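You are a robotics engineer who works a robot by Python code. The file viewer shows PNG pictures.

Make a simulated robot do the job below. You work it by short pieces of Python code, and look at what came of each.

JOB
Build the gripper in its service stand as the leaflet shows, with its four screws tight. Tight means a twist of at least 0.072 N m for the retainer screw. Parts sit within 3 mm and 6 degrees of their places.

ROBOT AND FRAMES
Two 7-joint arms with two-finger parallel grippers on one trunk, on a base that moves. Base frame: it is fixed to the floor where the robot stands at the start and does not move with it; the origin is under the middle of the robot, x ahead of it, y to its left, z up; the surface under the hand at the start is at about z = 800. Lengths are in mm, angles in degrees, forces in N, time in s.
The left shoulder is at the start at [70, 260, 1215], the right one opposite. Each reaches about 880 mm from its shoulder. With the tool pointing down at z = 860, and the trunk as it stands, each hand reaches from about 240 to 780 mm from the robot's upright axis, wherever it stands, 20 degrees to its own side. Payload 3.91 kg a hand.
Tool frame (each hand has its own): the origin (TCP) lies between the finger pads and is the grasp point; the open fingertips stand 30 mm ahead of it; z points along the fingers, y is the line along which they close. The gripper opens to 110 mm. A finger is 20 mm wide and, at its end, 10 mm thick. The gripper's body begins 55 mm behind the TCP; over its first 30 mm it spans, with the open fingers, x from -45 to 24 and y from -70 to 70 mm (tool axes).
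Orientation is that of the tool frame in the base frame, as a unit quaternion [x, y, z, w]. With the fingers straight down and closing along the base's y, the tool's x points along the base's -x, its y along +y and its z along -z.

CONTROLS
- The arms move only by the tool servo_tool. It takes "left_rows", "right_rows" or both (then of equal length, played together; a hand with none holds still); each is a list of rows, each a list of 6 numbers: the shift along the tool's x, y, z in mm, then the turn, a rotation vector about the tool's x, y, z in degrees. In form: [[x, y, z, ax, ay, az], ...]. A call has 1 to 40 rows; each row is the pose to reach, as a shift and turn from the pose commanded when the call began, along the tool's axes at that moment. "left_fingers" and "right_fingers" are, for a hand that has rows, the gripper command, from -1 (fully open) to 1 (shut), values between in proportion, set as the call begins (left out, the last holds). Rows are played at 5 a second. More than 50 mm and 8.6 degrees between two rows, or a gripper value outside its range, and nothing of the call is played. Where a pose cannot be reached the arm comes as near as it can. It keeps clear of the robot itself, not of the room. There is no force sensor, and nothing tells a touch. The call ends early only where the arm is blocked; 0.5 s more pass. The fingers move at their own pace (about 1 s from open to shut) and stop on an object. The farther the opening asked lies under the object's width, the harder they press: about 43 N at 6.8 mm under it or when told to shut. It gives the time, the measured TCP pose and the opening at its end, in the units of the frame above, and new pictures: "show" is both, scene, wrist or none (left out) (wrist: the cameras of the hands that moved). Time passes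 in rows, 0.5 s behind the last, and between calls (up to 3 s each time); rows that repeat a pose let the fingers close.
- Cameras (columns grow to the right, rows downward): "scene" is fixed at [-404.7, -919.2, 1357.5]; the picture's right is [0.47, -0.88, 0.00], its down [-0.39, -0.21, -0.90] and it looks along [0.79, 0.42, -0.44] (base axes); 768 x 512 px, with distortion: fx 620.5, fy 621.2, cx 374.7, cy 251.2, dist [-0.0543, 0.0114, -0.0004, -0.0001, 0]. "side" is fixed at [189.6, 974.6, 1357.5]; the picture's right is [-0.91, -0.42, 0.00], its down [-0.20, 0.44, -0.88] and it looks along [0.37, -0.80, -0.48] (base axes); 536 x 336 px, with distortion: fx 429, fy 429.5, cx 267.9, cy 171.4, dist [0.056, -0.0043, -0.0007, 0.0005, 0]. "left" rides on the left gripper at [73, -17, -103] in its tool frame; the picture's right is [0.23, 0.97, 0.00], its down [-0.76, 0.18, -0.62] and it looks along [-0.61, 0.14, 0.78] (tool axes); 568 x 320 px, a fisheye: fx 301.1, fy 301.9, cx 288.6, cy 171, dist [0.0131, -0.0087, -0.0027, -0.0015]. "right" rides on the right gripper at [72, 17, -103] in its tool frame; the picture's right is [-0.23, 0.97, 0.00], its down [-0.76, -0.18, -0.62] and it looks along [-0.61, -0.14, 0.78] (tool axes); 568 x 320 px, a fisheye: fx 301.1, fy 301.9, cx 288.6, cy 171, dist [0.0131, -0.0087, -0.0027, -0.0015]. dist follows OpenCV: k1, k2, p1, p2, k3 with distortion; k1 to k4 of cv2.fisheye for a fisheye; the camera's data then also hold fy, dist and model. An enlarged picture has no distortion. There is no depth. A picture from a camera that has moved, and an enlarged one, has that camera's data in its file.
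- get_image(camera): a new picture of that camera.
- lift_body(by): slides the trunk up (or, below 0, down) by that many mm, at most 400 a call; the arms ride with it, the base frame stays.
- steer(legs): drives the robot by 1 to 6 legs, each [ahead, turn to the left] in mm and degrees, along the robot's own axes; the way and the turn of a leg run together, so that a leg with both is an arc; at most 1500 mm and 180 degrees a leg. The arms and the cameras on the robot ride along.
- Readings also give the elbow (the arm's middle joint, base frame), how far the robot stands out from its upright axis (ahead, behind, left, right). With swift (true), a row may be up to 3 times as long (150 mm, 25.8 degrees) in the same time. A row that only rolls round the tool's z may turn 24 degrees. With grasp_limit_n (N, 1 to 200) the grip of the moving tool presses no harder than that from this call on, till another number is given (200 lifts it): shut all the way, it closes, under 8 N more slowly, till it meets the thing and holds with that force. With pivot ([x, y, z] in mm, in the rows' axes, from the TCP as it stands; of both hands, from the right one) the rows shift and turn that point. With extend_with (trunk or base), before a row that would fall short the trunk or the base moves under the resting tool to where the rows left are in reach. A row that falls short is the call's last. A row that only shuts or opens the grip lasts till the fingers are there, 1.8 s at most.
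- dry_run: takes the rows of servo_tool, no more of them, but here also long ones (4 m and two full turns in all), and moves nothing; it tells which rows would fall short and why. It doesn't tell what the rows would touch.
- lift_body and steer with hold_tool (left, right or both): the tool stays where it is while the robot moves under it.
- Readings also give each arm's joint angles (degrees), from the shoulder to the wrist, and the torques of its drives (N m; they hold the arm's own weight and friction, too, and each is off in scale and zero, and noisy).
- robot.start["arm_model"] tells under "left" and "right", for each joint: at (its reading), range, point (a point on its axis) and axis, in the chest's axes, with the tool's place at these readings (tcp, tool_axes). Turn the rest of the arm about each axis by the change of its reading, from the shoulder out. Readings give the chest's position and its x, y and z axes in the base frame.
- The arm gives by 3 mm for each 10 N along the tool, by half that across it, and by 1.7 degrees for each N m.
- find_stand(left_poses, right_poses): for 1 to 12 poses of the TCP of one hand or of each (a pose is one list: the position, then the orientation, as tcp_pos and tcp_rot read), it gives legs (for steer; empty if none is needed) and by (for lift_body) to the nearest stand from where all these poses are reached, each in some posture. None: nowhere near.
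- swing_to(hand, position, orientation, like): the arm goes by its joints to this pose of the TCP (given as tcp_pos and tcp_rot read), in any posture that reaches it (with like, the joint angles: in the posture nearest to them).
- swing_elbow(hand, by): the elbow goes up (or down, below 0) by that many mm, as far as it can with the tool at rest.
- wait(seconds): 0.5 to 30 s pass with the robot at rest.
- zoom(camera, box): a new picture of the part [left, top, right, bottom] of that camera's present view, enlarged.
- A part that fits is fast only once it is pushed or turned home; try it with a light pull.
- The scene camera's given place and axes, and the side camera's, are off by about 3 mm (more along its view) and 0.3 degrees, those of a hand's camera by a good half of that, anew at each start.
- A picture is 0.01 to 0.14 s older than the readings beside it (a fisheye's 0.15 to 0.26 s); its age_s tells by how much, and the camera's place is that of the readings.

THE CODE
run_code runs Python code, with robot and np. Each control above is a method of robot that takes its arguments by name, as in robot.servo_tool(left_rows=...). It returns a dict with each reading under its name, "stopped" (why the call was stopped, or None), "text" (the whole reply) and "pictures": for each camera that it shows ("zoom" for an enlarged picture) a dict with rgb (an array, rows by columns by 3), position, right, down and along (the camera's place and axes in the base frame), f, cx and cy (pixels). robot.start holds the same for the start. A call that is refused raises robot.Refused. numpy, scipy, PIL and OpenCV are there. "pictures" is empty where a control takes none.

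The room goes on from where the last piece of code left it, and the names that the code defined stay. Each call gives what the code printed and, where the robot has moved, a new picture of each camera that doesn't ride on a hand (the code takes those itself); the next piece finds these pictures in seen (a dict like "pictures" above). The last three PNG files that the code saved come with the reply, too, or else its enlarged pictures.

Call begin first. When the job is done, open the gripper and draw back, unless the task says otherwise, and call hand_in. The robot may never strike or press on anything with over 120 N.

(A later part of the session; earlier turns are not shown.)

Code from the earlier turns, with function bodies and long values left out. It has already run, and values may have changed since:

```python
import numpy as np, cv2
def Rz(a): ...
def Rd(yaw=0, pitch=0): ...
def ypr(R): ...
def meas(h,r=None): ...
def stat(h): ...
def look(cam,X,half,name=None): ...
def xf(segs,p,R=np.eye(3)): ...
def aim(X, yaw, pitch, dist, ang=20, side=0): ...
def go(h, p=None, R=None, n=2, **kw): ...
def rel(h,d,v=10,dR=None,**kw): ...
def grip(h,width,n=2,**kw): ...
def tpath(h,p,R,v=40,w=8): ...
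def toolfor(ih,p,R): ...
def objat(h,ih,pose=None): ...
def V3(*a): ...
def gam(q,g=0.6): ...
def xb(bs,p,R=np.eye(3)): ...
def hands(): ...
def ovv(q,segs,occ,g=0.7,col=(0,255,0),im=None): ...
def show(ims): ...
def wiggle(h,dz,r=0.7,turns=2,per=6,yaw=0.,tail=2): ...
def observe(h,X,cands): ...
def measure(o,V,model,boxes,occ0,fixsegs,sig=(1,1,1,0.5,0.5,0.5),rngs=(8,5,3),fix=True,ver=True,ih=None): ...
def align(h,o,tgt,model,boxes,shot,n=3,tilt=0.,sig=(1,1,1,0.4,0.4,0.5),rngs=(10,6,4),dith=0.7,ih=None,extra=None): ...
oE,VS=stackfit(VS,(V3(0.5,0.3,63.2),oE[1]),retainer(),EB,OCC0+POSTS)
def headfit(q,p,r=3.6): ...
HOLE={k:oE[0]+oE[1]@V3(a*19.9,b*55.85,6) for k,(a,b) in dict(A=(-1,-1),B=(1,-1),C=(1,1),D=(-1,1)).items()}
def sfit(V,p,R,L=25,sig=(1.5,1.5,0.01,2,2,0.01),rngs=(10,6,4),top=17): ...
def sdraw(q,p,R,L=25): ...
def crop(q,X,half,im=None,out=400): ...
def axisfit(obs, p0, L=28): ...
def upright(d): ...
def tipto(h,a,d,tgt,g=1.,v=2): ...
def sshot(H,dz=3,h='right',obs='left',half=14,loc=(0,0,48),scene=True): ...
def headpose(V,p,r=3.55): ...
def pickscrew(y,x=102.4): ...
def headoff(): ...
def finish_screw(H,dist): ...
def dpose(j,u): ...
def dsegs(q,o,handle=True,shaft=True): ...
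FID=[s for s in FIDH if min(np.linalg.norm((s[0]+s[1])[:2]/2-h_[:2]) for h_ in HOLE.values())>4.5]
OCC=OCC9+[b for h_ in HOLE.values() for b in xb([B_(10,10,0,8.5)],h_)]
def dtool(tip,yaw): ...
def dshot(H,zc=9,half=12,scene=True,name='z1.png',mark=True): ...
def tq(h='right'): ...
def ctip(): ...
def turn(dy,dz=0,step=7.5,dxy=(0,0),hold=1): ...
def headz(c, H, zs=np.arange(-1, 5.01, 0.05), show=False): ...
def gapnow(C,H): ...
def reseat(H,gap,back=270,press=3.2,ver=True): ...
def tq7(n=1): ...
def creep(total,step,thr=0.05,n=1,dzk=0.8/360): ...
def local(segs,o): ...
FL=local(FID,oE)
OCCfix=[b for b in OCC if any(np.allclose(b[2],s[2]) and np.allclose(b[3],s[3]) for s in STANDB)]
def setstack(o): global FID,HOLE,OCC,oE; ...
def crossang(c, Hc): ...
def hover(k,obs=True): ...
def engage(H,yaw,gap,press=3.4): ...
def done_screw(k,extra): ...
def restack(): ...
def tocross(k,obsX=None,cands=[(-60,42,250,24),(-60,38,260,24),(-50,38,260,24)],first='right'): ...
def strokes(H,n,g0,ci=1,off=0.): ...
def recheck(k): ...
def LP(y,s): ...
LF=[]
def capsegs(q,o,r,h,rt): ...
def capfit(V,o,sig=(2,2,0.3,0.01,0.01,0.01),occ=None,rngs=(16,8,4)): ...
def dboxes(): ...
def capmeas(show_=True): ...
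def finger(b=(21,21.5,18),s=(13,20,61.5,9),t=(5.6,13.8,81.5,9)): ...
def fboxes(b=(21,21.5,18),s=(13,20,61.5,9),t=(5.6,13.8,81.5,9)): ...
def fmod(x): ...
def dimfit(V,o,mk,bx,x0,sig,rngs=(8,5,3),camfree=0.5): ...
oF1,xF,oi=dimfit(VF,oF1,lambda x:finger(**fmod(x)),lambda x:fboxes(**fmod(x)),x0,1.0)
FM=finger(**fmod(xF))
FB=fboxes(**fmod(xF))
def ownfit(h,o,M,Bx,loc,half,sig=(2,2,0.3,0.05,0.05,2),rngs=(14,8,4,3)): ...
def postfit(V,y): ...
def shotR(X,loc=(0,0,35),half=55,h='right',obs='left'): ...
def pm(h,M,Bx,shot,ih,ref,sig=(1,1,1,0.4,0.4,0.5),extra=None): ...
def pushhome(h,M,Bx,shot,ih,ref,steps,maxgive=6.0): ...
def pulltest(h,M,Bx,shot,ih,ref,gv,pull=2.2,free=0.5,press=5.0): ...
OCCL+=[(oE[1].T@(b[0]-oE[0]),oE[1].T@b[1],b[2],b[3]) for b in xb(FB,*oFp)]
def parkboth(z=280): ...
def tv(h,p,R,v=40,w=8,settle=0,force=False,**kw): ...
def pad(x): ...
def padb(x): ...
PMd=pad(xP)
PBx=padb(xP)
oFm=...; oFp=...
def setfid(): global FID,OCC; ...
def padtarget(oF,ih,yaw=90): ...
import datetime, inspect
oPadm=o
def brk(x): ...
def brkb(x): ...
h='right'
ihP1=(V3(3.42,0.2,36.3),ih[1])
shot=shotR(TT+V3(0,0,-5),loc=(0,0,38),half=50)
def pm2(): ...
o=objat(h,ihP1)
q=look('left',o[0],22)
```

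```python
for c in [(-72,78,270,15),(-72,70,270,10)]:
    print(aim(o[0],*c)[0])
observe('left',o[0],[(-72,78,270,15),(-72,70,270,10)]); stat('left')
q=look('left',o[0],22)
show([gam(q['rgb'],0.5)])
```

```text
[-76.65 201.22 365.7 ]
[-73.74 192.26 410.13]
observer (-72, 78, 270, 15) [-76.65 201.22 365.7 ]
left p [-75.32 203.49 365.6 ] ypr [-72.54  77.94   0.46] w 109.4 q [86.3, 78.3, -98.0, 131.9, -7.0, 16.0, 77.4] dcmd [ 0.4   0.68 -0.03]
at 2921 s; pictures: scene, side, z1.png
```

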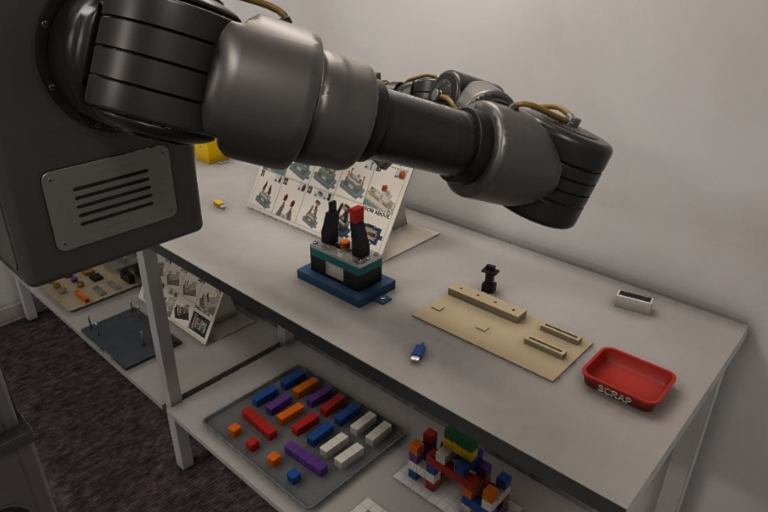

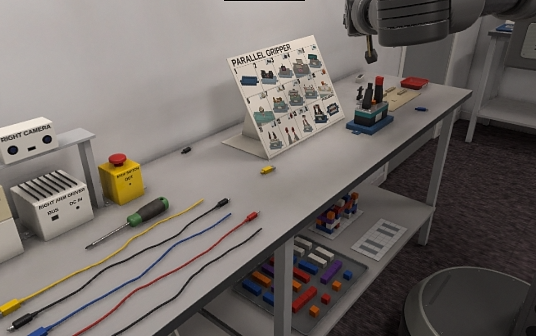

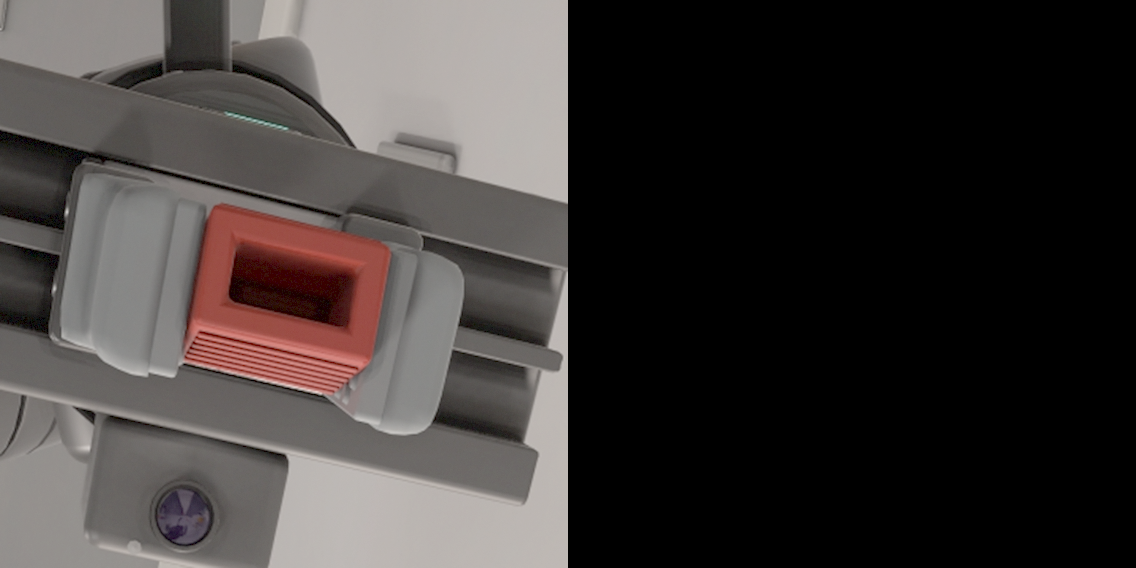

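```python
observe('left',V3(0,30,145),[(-60,42,400,20),(-72,42,400,20)]); stat('left')
tv(h,V3(-10,-20,300),Rd(95,15))
TT,RT=padtarget(oFp,ihP1,270); tp,tR=toolfor(ihP1,TT,RT); print(tp,ypr(tR))
tv(h,V3(-10,-20,280),Rd(180,10))
print(tpath(h,V3(0,20,260),tR,40,8)[:4])
tv(h,V3(0,10,260),tR); stat(h)
print(hands())
```

```text
observer (-72, 42, 400, 20) [-71.31 249.46 304.42]
left p [-70.08 249.77 307.4 ] ypr [-71.87  41.79  -0.05] w 109.4 q [101.8, 70.9, -98.6, 129.3, -47.9, 12.4, 83.1] dcmd [0.37 0.09 0.89]
[  1.65  34.91 186.48] [-90.46  12.95  -0.23]
(np.float64(90.92528356018938), np.float64(-0.9469989113513577), np.float64(4.622003343515821e-13), array([ 121.51,  -23.95, -136.49,   77.72,  -50.35,   42.46,  -81.07]))
right p [ -1.28   9.99 259.3 ] ypr [-90.13  13.05  -0.17] w 21.1 q [115.5, -19.3, -125.4, 75.4, -67.5, 34.8, -90.6] dcmd [-0.83 -0.01 -0.46]
[(array([-69.38, 250.27, 306.  ]), array([[-0.23,  0.95,  0.21],
       [ 0.71,  0.31, -0.63],
       [-0.67, -0.  , -0.75]]), array([ -46.,  -72., -140.]), array([ 25. ,  72. , -53.5])), (array([-69.38, 250.27, 306.  ]), array([[-0.23,  0.95,  0.21],
       [ 0.71,  0.31, -0.63],
       [-0.67, -0.  , -0.75]]), array([-11.5,  53.2,   0. ]), array([11.5, 66.2, 31.5])), (array([-69.38, 250.27, 306.  ]), array([[-0.23,  0.95,  0.21],
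       [ 0.71,  0.31, -0.63],
       [-0.67, -0.  , -0.75]]), array([-12.5,  53.2, -55. ]), array([12.5, 72.2,  1. ])), (array([-69.38, 250.27, 306.  ]), array([[-0.23,  0.95,  0.21],
       [ 0.71,  0.31, -0.63],
       [-0.67, -0.  , -0.75]]), array([-11.5, -66.2,   0. ]), array([ 11.5, -53.2,  31.5])), (array([-69.38, 250.27, 306.  ]), array([[-0.23,  0.95,  0.21],
       [ 0.71,  0.31, -0.63],
       [-0.67, -0.  , -0.75]]), array([-12.5, -72.2, -55. ]), array([ 12.5, -53.2,   1. ])), (array([ -1.28,   9.99, 259.3 ]), array([[ 0.  ,  1.  , -0.  ],
       [ 0.97, -0.  , -0.23],
       [-0.23, -0.  , -0.97]]), array([ -46.,  -72., -140.]), array([ 25. ,  72. , -53.5])), (array([ -1.28,   9.99, 259.3 ]), array([[ 0.  ,  1.  , -0.  ],
       [ 0.97, -0.  , -0.23],
       [-0.23, -0.  , -0.97]]), array([-11.5 ,   9.05,   0.  ]), array([11.5 , 22.05, 31.5 ])), (array([ -1.28,   9.99, 259.3 ]), array([[ 0.  ,  1.  , -0.  ],
       [ 0.97, -0.  , -0.23],
       [-0.23, -0.  , -0.97]]), array([-12.5 ,   9.05, -55.  ]), array([12.5 , 28.05,  1.  ])), (array([ -1.28,   9.99, 259.3 ]), array([[ 0.  ,  1.  , -0.  ],
       [ 0.97, -0.  , -0.23],
       [-0.23, -0.  , -0.97]]), array([-11.5 , -22.05,   0.  ]), array([11.5 , -9.05, 31.5 ])), (array([ -1.28,   9.99, 259.3 ]), array([[ 0.  ,  1.  , -0.  ],
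       [ 0.97, -0.  , -0.23],
       [-0.23, -0.  , -0.97]]), array([-12.5 , -28.05, -55.  ]), array([12.5 , -9.05,  1.  ]))]
at 2931 s; pictures: scene, side
```

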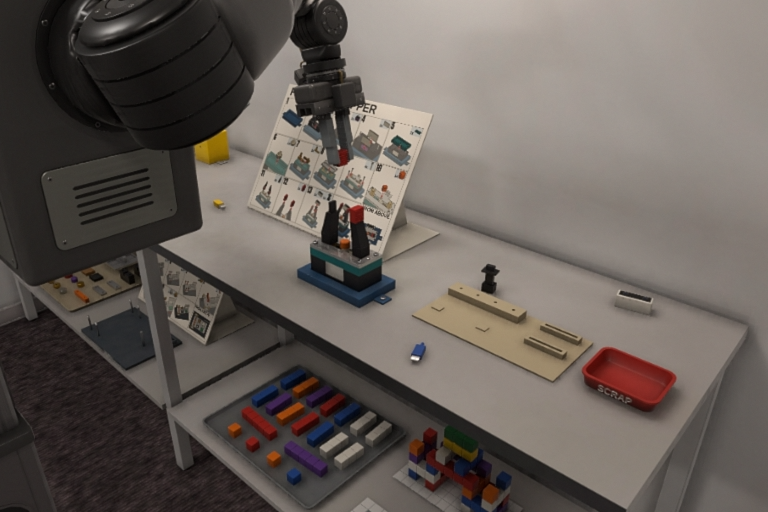

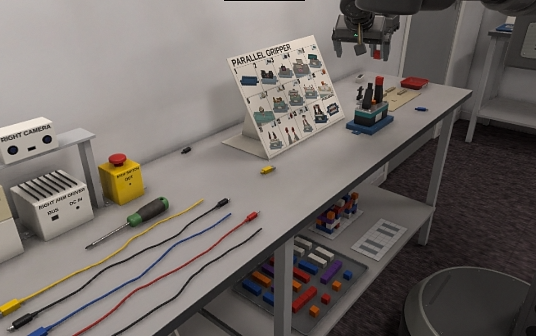

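```python
tv(h,tp+V3(0,0,40),tR,v=30)
tv(h,tp+V3(0,0,5),tR,v=12,settle=2); stat(h)
tgt=(TT+V3(0,0,3.5),RT); ref=(TT,RT)
r=align(h,tgt,tgt,PMd,PBx,shot,n=3,tilt=1.0,ih=ihP1)
o,gv=pm2()
```

```text
right p [  2.54  34.28 191.4 ] ypr [-90.65  12.72  -0.73] w 21.1 q [103.5, -23.4, -125.1, 64.4, -71.6, 28.3, -94.4] dcmd [ 0.89 -0.63 -0.08]
pose [  1.06  30.69 153.59] [ 0.4   0.79 -0.4 ] fit moved [0.15 0.6  0.87]
pose [  1.33  30.78 154.35] [-0.05  0.31 -0.02] fit moved [0.18 0.69 0.96]
pose [  1.46  31.   156.15] [ 0.11  0.26 -0.29] fit moved [0.13 0.64 0.95]
ALIGN scatter [0.42 0.17 0.52] tilt left [0. 0. 0.]
cmd z 3.50 part [-0.73 -0.31  4.13] meas-cmd [-0.93  0.64  0.22] tq 21.20
at 2939 s; pictures: scene, side, z1.png, z2.png
```

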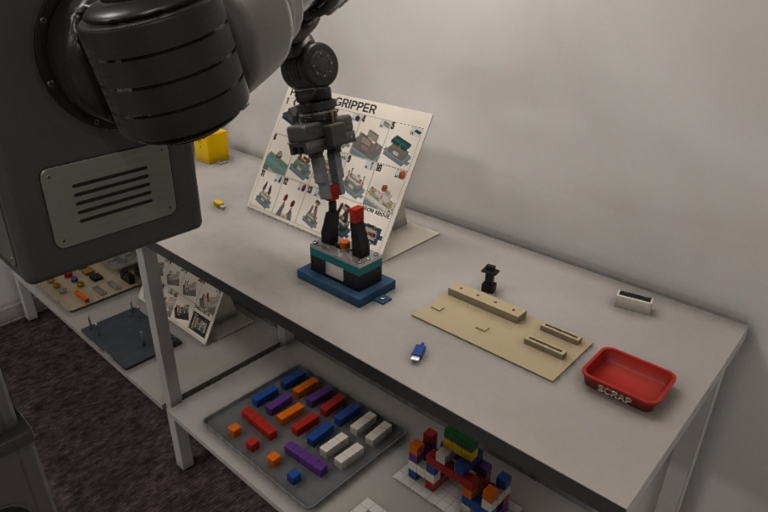

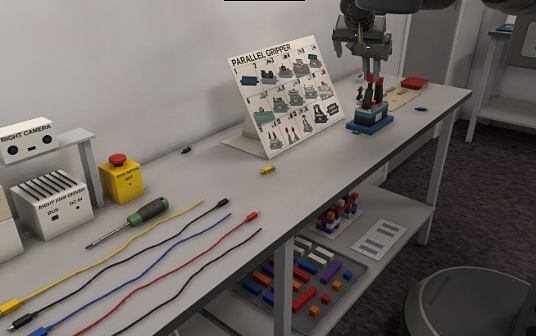

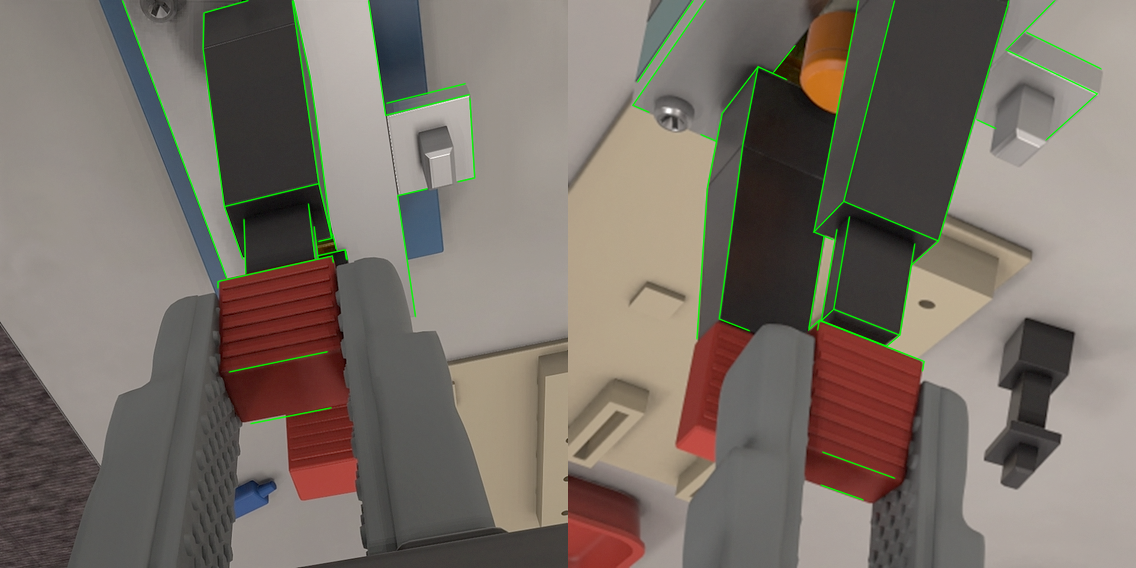

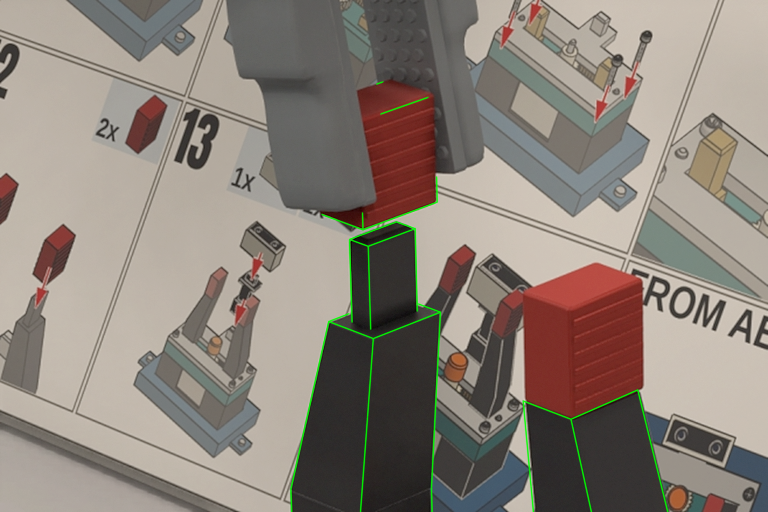

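```python
rel(h,(0.3,0.1,0),v=2)
wiggle(h,8,r=0.35,turns=3)
o,gv=pm2()
if gv[2]<1.5:
    for s in [5,5,3,2,2,2.5]:
        rel(h,(0,0,-s),v=2.5); o,gv=pm2()
        if gv[2]>4.5: break
    if o[0][2]-ref[0][2]<-18:
        rel(h,(0,0,gv[2]-0.3),v=1.5); o,gv=pm2()
        for k in range(3):
            rel(h,(0,0,0.8),v=1); o,gv=pm2()
o,gv=pm(h,PMd,PBx,shot,ihP1,ref)
```

```text
wiggle dev [-0.81  1.68  0.22] [ 0.24  0.4  -0.28]
cmd z -4.50 part [-0.02  0.34 -4.14] meas-cmd [-0.78  1.58  0.22] tq 21.42
cmd z -9.50 part [ 0.27 -0.   -8.85] meas-cmd [-0.28  0.06 -0.18] tq 21.38
cmd z -14.50 part [  0.28   0.58 -15.  ] meas-cmd [-0.65  0.69 -0.48] tq 22.03
cmd z -17.50 part [ -0.3    0.39 -18.  ] meas-cmd [-0.99  0.81 -0.98] tq 21.69
cmd z -19.50 part [  0.01   0.3  -19.04] meas-cmd [-1.69  0.31  0.02] tq 20.28
cmd z -21.50 part [  0.01   0.39 -19.06] meas-cmd [-1.71  0.41  1.92] tq 19.03
cmd z -24.00 part [  0.     0.38 -19.08] meas-cmd [-1.74  0.5   4.42] tq 16.01
cmd z -19.38 part [  0.21  -0.05 -18.94] meas-cmd [-1.46 -0.15  0.  ] tq 21.32
cmd z -18.58 part [  0.23   0.01 -18.96] meas-cmd [-1.42  0.07 -0.8 ] tq 21.37
cmd z -17.78 part [  0.15   0.4  -18.3 ] meas-cmd [-1.85 -0.25 -0.9 ] tq 21.57
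cmd z -16.98 part [  0.18  -0.11 -16.27] meas-cmd [-0.45  0.33 -0.6 ] tq 21.43
part-ref [  0.18  -0.11 -16.26] rot [-0.23 -0.31 -0.01] | give [-0.12 -0.21  0.72] tq1 21.4
at 2957 s; pictures: scene, side, z1.png, z2.png
```

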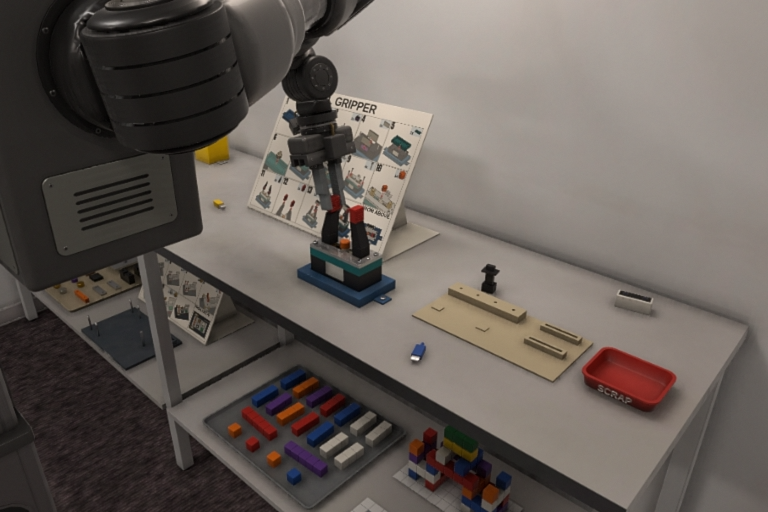

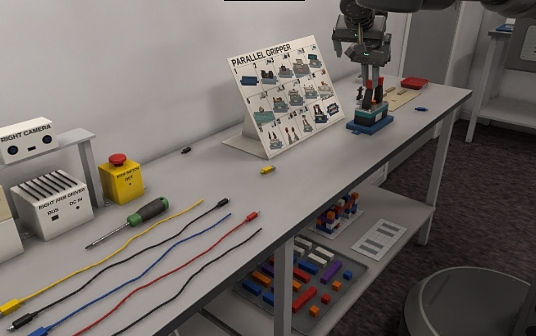

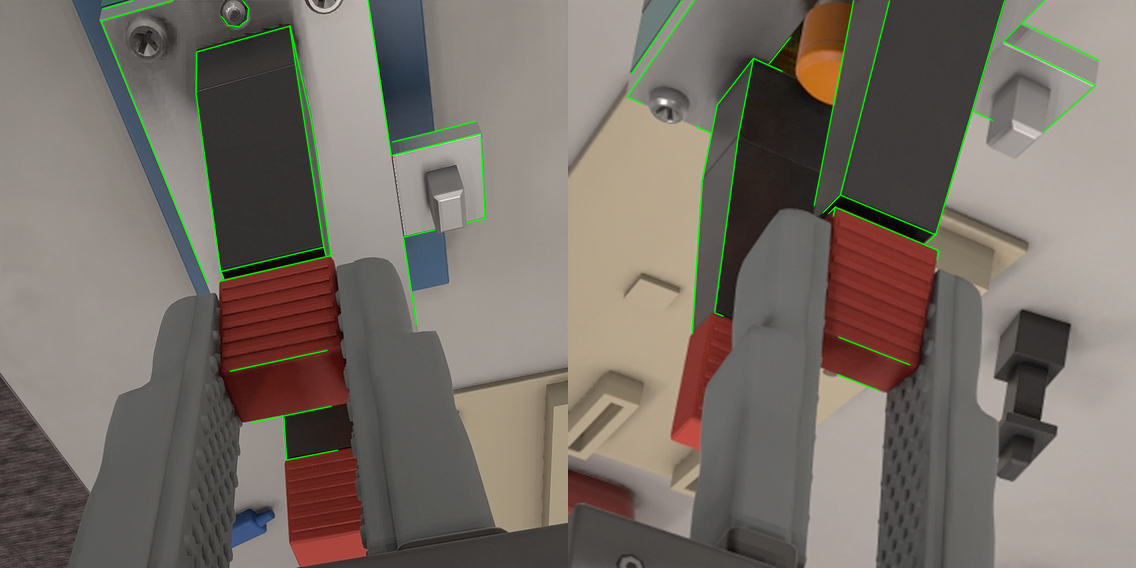

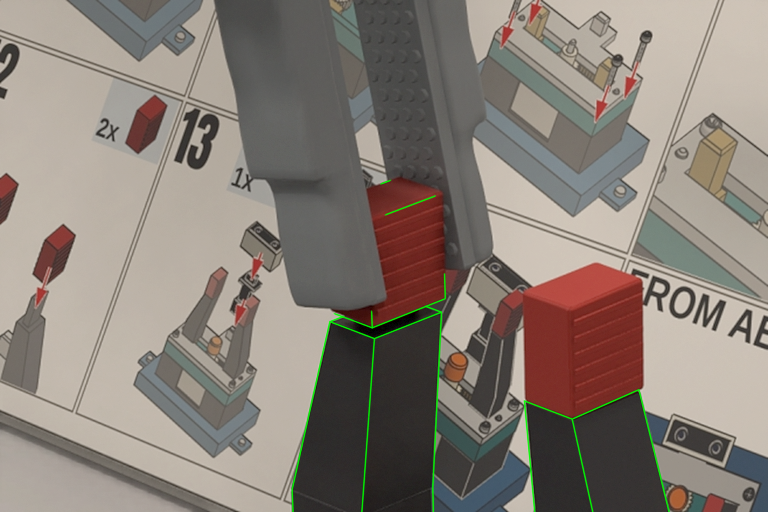

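```python
rel(h,(-0.6,0,-3),v=2); rel(h,(0,0,-4.5),v=2); o,gv=pm2()
rel(h,(0,0,gv[2]-0.4),v=2); o,gv=pm2()
grip(h,32,5); robot.wait(seconds=3)
oo,ihx,im=ownfit(h,objat(h,ihP1),PMd,PBx,(3,0,26),36,sig=(1,1,0.3,0.5,0.5,1))
d=meas(h)[1]@(ihx[0]-ihP1[0]); d[2]=0; d[1]=0; print(d)
if abs(d[0])>0.3: rel(h,d,v=2)
grip(h,0,8,grasp_limit_n=45); stat(h)
o,gv=pm2()
for k in range(3):
    rel(h,(0,0,0.9),v=1); o,gv=pm2()
o,gv=pm(h,PMd,PBx,shot,ihP1,ref)
```

```text
cmd z -24.48 part [ -0.51  -0.11 -19.02] meas-cmd [-0.73  0.92  5.3 ] tq 16.13
cmd z -19.42 part [ -0.57  -0.11 -18.2 ] meas-cmd [-1.2  -0.44  1.04] tq 21.30
fit d [-0.01 -0.08 -0.19  0.36 -0.1   0.04] n 65 med 0.20 inl 0.86
in hand [ 3.39  0.79 36.76] rot [10.76 10.83 89.03]
[0.59 0.   0.  ]
right p [  1.4   33.87 169.  ] ypr [-90.24  13.6   -0.  ] w 21.0 q [100.1, -23.6, -123.2, 61.6, -75.1, 24.3, -97.2] dcmd [-1.11 -0.26  0.44]
cmd z -19.42 part [  0.17   0.01 -18.81] meas-cmd [-1.11 -0.26  0.44] tq 21.20
cmd z -18.52 part [  0.14   0.22 -18.09] meas-cmd [-0.55  1.13  0.84] tq 21.62
cmd z -17.62 part [ -0.26  -0.23 -16.81] meas-cmd [-1.74  0.92  0.74] tq 21.38
cmd z -16.72 part [  0.12   0.34 -16.08] meas-cmd [ 0.25  0.82 -0.16] tq 21.12
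part-ref [  0.13   0.33 -16.08] rot [-0.01 -0.24 -0.11] | give [-0.16  0.23  0.64] tq1 21.1
at 2973 s; pictures: scene, side, z1.png, z2.png
```

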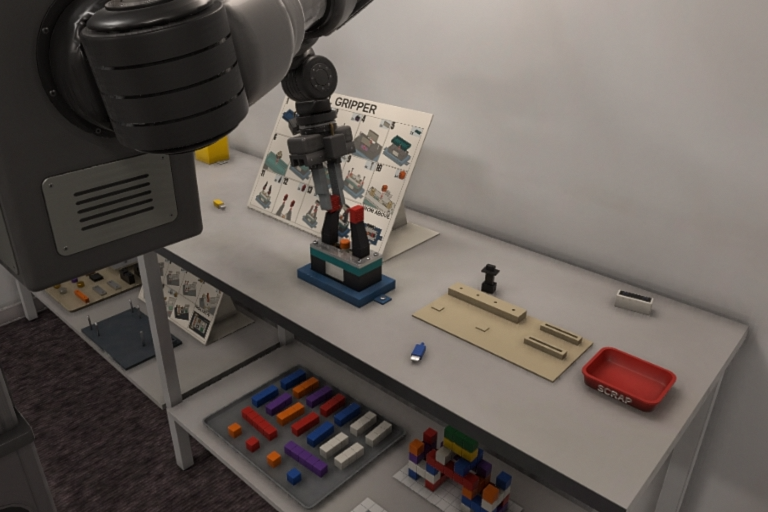

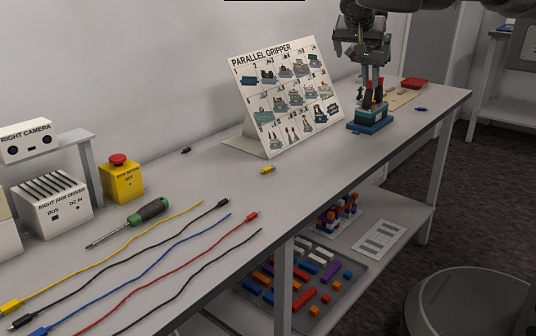

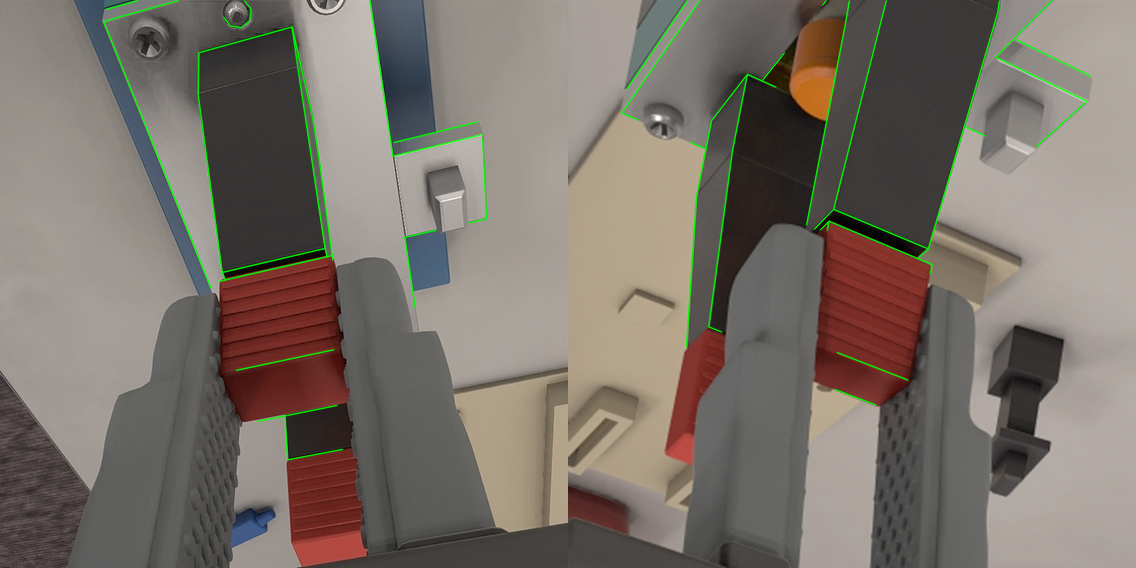

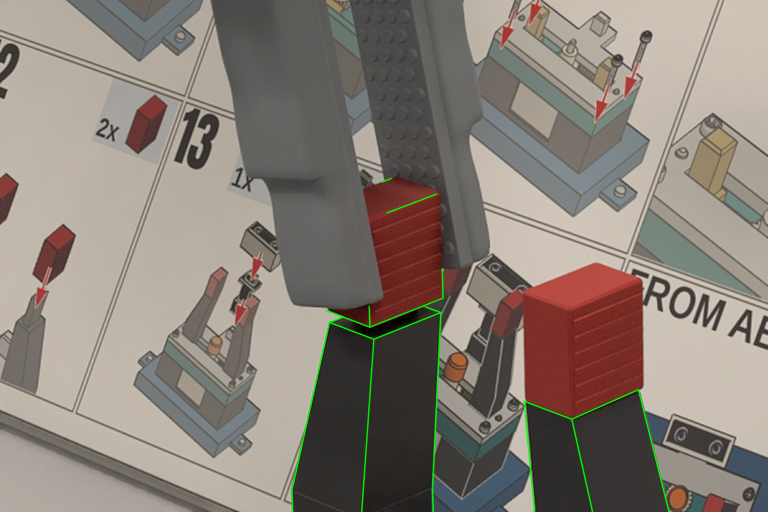

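```python
rel(h,(0,0,-3),v=2); rel(h,(0,0,-4.5),v=2); o,gv=pm2()
rel(h,(0,0,gv[2]-0.8),v=2); o,gv=pm2()
oPadp=o
grip(h,36,5)
rel(h,(0,2,15),v=8); rel(h,(0,5,70),v=25)
EXTRA=xb(PBx,*oPadm)+xb(PBx,*oPadp); setfid()
X=V3(0,0,125)
V=[look('right',X,65),look('left',X,65),look('scene',X,80)]
show([ovv(q,FID+xf(PMd,*oPadm)+xf(PMd,*oPadp),OCC,0.5) for q in V])
print(LF[3]['rgb'].shape if isinstance(LF[3],dict) else type(LF[3]), len(LF))
```

```text
cmd z -24.22 part [ -0.08   0.04 -19.04] meas-cmd [-1.32  0.92  5.34] tq 15.96
cmd z -19.84 part [ -0.07   0.14 -18.98] meas-cmd [-1.13  0.97  0.96] tq 20.03
(568, 568, 3) 4
at 2981 s; pictures: scene, side, z1.png, z2.png
```

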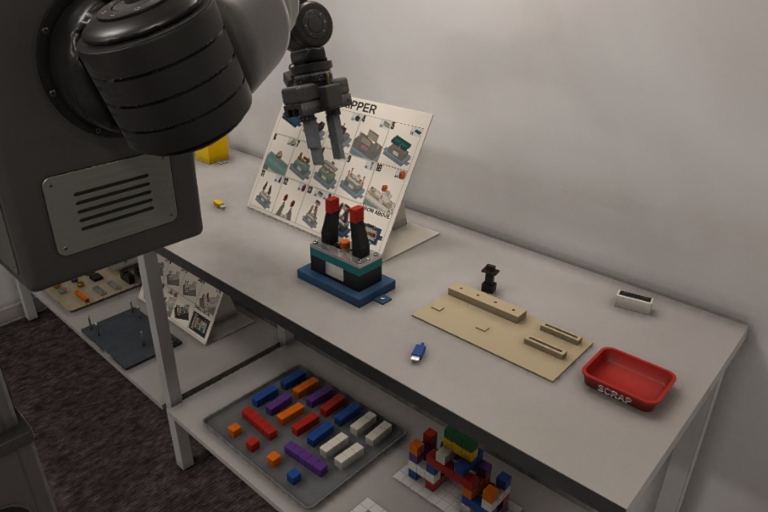

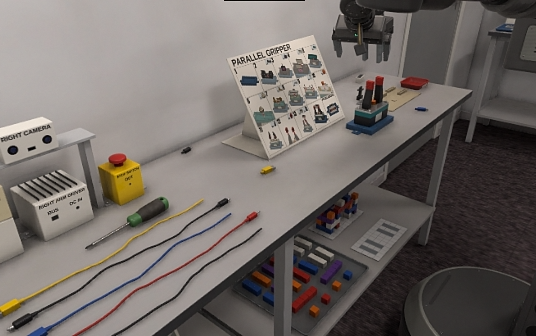

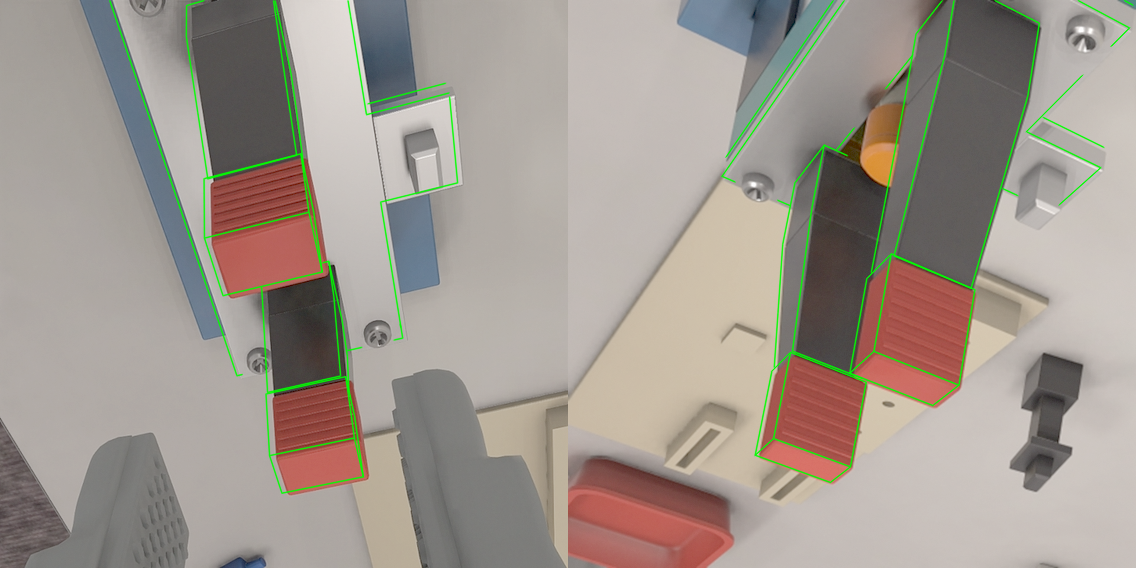

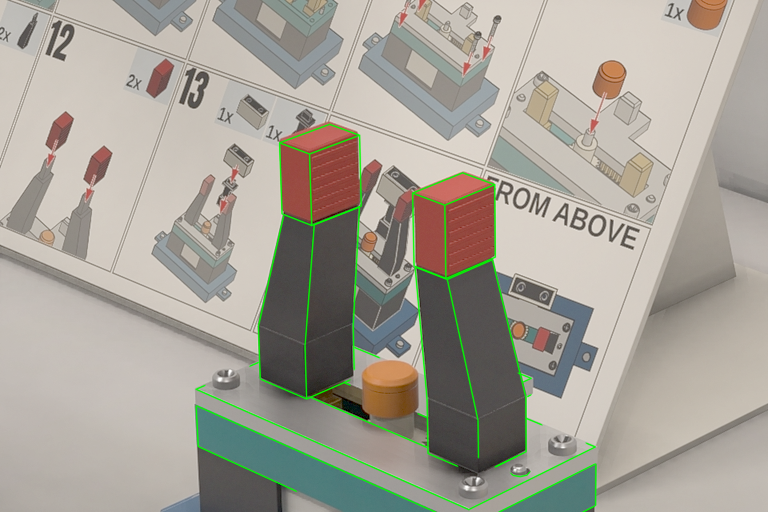

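```python
show([q['rgb'] if isinstance(q,dict) else q for q in LF])
print([ (q['position'],q['along']) for q in LF if isinstance(q,dict)])
```

```text
[(array([-108.54,  355.6 ,  170.28]), array([ 0.97, -0.02, -0.24])), (array([-108.54,  355.6 ,  170.28]), array([ 0.97, -0.02, -0.24])), (array([-104.23,  156.65,  169.17]), array([ 0.97, -0.02, -0.25])), (array([-104.23,  156.65,  169.17]), array([ 0.97, -0.02, -0.25]))]
at 2981 s; pictures: z1.png, z2.png
```

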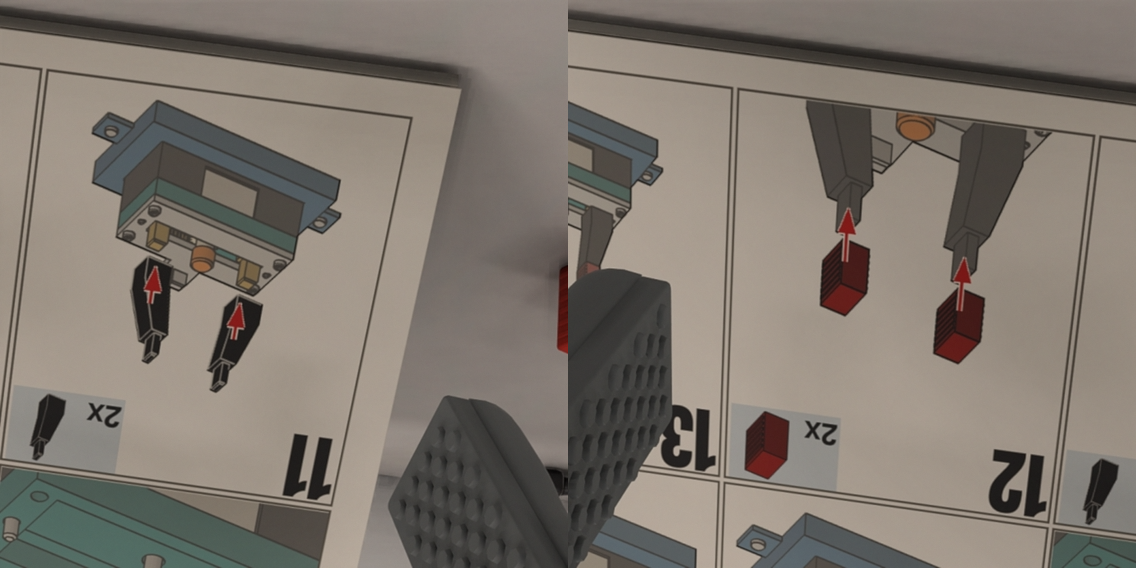

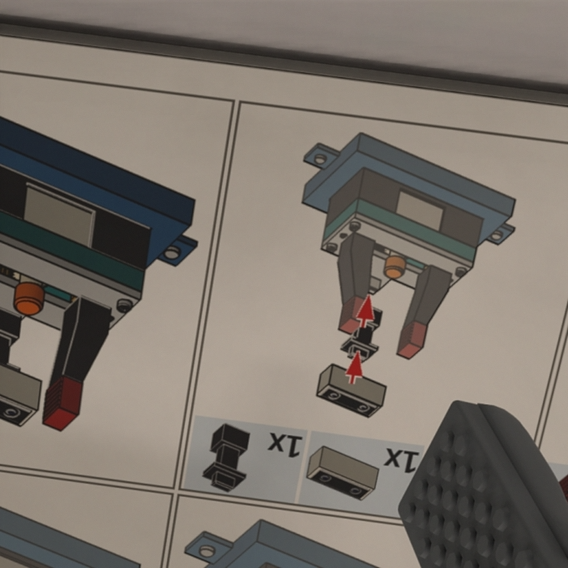

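```python
import cv2
from PIL import Image
im=LF[3]['rgb'][::-1,::-1]
Image.fromarray(cv2.resize(gam(im,0.7),None,fx=2,fy=2,interpolation=cv2.INTER_CUBIC)).save('lf3.png')
```

```text
at 2981 s; pictures: lf3.png
```

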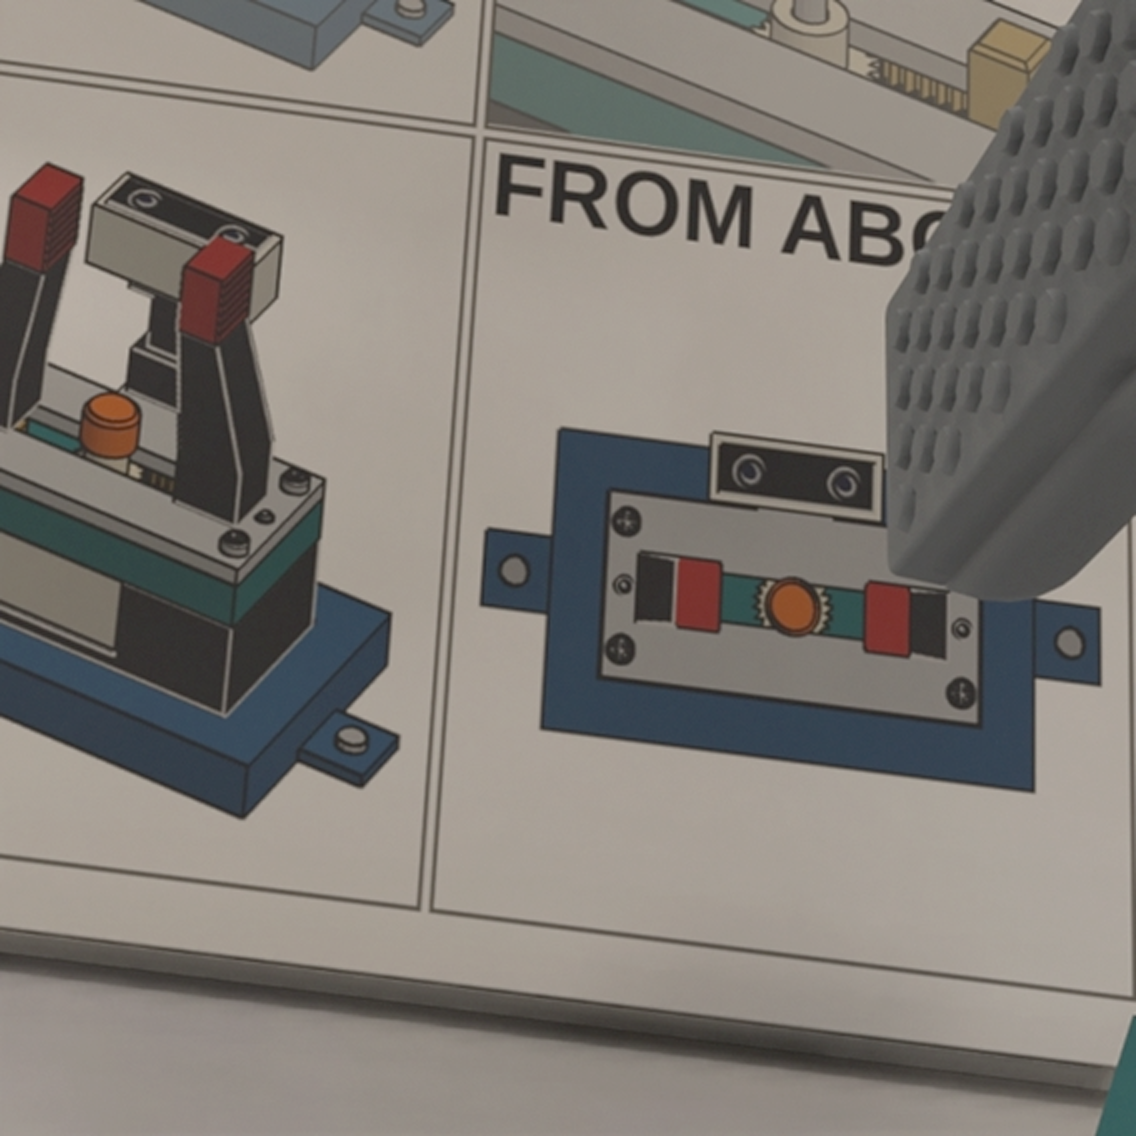

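```python
A=np.array([s for seg_ in FL for s in seg_]); print(A.min(0),A.max(0))
top=A[A[:,2]>A[:,2].max()-8]
import collections
pinsel=A[(np.abs(A[:,0])<4)&(np.abs(A[:,1])>45)&(np.abs(A[:,1])<59.5)]
print(pinsel[pinsel[:,1]>0].mean(0),pinsel[pinsel[:,1]<0].mean(0))
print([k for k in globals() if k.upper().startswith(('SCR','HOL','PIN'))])
print(np.unique(A.round(1),axis=0)[:80])
```

```text
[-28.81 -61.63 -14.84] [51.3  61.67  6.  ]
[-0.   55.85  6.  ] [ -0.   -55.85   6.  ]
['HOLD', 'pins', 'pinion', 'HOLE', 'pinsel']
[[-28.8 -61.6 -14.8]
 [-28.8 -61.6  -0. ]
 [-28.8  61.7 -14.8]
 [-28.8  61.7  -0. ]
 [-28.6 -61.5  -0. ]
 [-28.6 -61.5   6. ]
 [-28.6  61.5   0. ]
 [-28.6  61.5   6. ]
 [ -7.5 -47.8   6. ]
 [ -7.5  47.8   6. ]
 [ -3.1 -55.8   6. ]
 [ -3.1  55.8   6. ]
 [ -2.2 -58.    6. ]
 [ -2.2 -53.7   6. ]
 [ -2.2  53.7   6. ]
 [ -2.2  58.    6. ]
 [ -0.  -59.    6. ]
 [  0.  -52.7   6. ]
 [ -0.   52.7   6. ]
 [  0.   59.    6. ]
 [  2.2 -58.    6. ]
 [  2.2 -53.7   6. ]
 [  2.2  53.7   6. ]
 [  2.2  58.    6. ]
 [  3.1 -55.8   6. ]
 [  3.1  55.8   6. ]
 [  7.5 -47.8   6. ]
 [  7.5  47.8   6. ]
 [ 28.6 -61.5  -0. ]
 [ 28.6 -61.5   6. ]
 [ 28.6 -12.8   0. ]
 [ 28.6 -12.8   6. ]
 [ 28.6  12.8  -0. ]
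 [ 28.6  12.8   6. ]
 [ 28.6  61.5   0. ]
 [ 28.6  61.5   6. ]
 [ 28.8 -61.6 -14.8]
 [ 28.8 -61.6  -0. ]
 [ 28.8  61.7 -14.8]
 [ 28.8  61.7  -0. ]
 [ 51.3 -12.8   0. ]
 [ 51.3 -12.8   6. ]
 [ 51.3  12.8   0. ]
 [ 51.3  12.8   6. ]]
at 2981 s; pictures: none, as the robot has not moved
```

```python
print(HOLE)
big=cv2.resize(gam(im,0.7),None,fx=2,fy=2,interpolation=cv2.INTER_CUBIC)
sx,sy=20.9,55.7
try:
    Hh=np.array(list(HOLE.values()) if isinstance(HOLE,dict) else HOLE); print(Hh)
except Exception as e: print(e)
src=np.float32([(624,584),(962,628),(793,605.5),(609,490),(599,677),(981,725)])
mm=np.float32([(0,55.85),(0,-55.85),(0,0),(28.7,61.6),(-28.7,61.6),(-28.7,-61.6)])
S=7
dst=np.float32([(560-y*S,420-x*S) for x,y in mm])
Hm,_=cv2.findHomography(src,dst,0)
print(cv2.perspectiveTransform(src[None],Hm)[0]-dst)
w=cv2.warpPerspective(big,Hm,(1120,760),flags=cv2.INTER_CUBIC)
row=w[int(420-6*S):int(420-4*S)].astype(float).mean(0); red=row[:,0]-row[:,1]
idx=np.where(red>0.5*np.percentile(red[300:400],80))[0]; 
g=np.split(idx,np.where(np.diff(idx)>3)[0]+1); print([((560-a[0])/S,(560-a[-1])/S) for a in g if len(a)>20])
for y in range(-60,61,10): cv2.line(w,(560-y*S,700),(560-y*S,730),(255,255,0),1); cv2.putText(w,str(y),(560-y*S-15,750),0,0.5,(255,255,0),1)
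for oo,bx in [(oFp,FB),(oFm,FB),(oPadp,PBx),(oPadm,PBx)]:
    p=oE[1].T@(oo[0]-oE[0]); print(p)
Image.fromarray(w).save('lf3r.png')
```

```text
{'A': array([-19.16, -56.31,  68.57]), 'B': array([ 20.64, -56.37,  68.62]), 'C': array([20.81, 55.33, 68.53]), 'D': array([-18.99,  55.39,  68.48])}
[[-19.16 -56.31  68.57]
 [ 20.64 -56.37  68.62]
 [ 20.81  55.33  68.53]
 [-18.99  55.39  68.48]]
[[ 3.46 -0.29]
 [ 0.34  0.35]
 [-0.55 -1.05]
 [-1.63  0.5 ]
 [-1.39  0.28]
 [-0.23  0.2 ]]
[(np.float64(38.285714285714285), np.float64(24.571428571428573)), (np.float64(5.428571428571429), np.float64(-4.142857142857143)), (np.float64(-24.142857142857142), np.float64(-38.142857142857146))]
[ 0.23 39.45  6.85]
[ -0.53 -38.01   6.77]
[ 0.8  30.69 68.83]
[ -0.37 -29.18  69.28]
at 2981 s; pictures: lf3r.png
```

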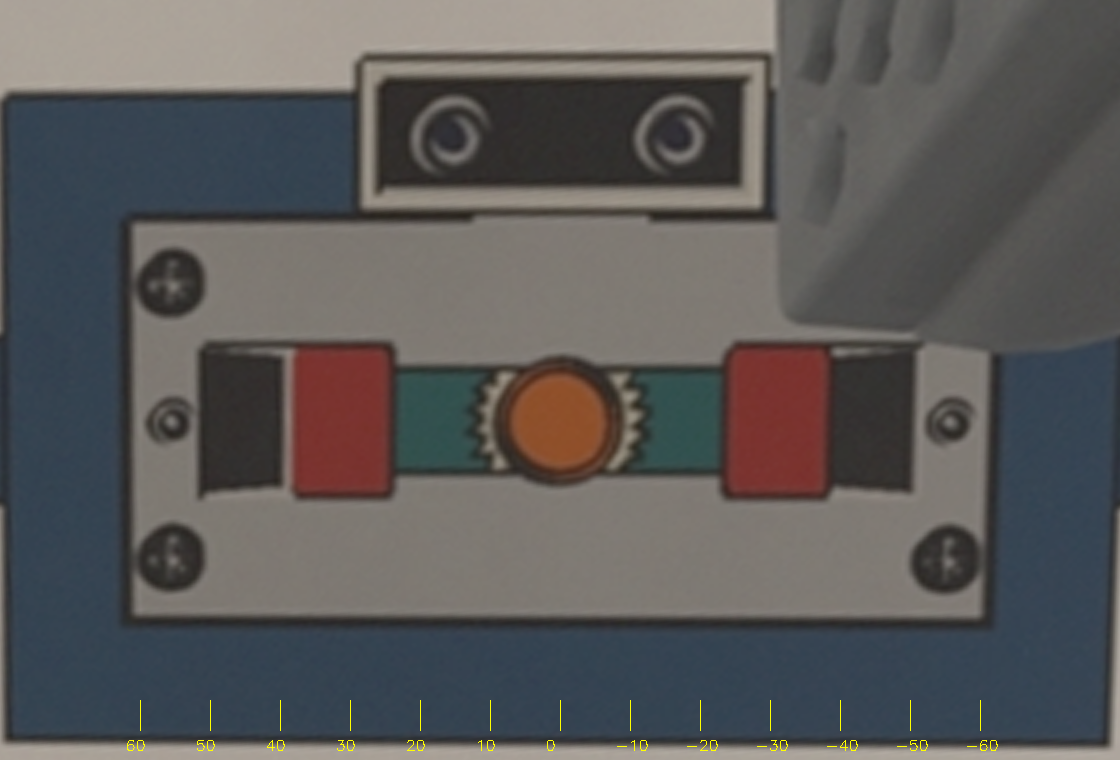

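```python
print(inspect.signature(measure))
def fmeas(V=None,sh=True):
    global oFm,oFp
    X=V3(0,0,100)
    V=V or [look('right',X,75),look('left',X,75),look('scene',X,80)]
    out=[]
    base=OCCfix+xb(OCCL[:-len(FB)],*oE)
    pb=lambda o: xb(PBx,o[0]+o[1]@V3(xF[6],0,xF[5]),o[1]@Rz(90))
    for o,oth in ((oFm,oFp),(oFp,oFm)):
        r,VV,ims=measure(o,[dict(q) for q in V],FM,FB,base+xb(FB,*oth)+pb(oth)+pb(o),xf(FL,*oE),sig=(1,2,0.3,0.7,0.7,0.7),rngs=(10,6,4),ver=False)
        out.append((r,ims))
    oFm,oFp=out[0][0],out[1][0]
    for n,o in(('m',oFm),('p',oFp)): print(n,oE[1].T@(o[0]-oE[0]),'top',oE[1].T@(o[0]+o[1]@V3(xF[6],0,xF[5])-oE[0]),end=' | ')
    print()
    if sh: show(out[0][1])
oFm0,oFp0=oFm,oFp
h='right'
tv(h,V3(0.5,-2,230),Rd(270,10),width=0); go(h,n=5); stat(h)
fmeas()
```

```text
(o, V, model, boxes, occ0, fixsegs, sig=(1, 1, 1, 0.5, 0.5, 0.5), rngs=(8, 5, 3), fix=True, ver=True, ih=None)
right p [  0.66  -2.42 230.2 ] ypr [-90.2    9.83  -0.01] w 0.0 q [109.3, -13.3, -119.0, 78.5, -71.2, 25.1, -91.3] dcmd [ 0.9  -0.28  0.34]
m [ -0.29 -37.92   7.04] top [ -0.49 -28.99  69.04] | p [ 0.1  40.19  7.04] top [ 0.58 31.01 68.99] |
at 2987 s; pictures: scene, side, z1.png, z2.png
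```

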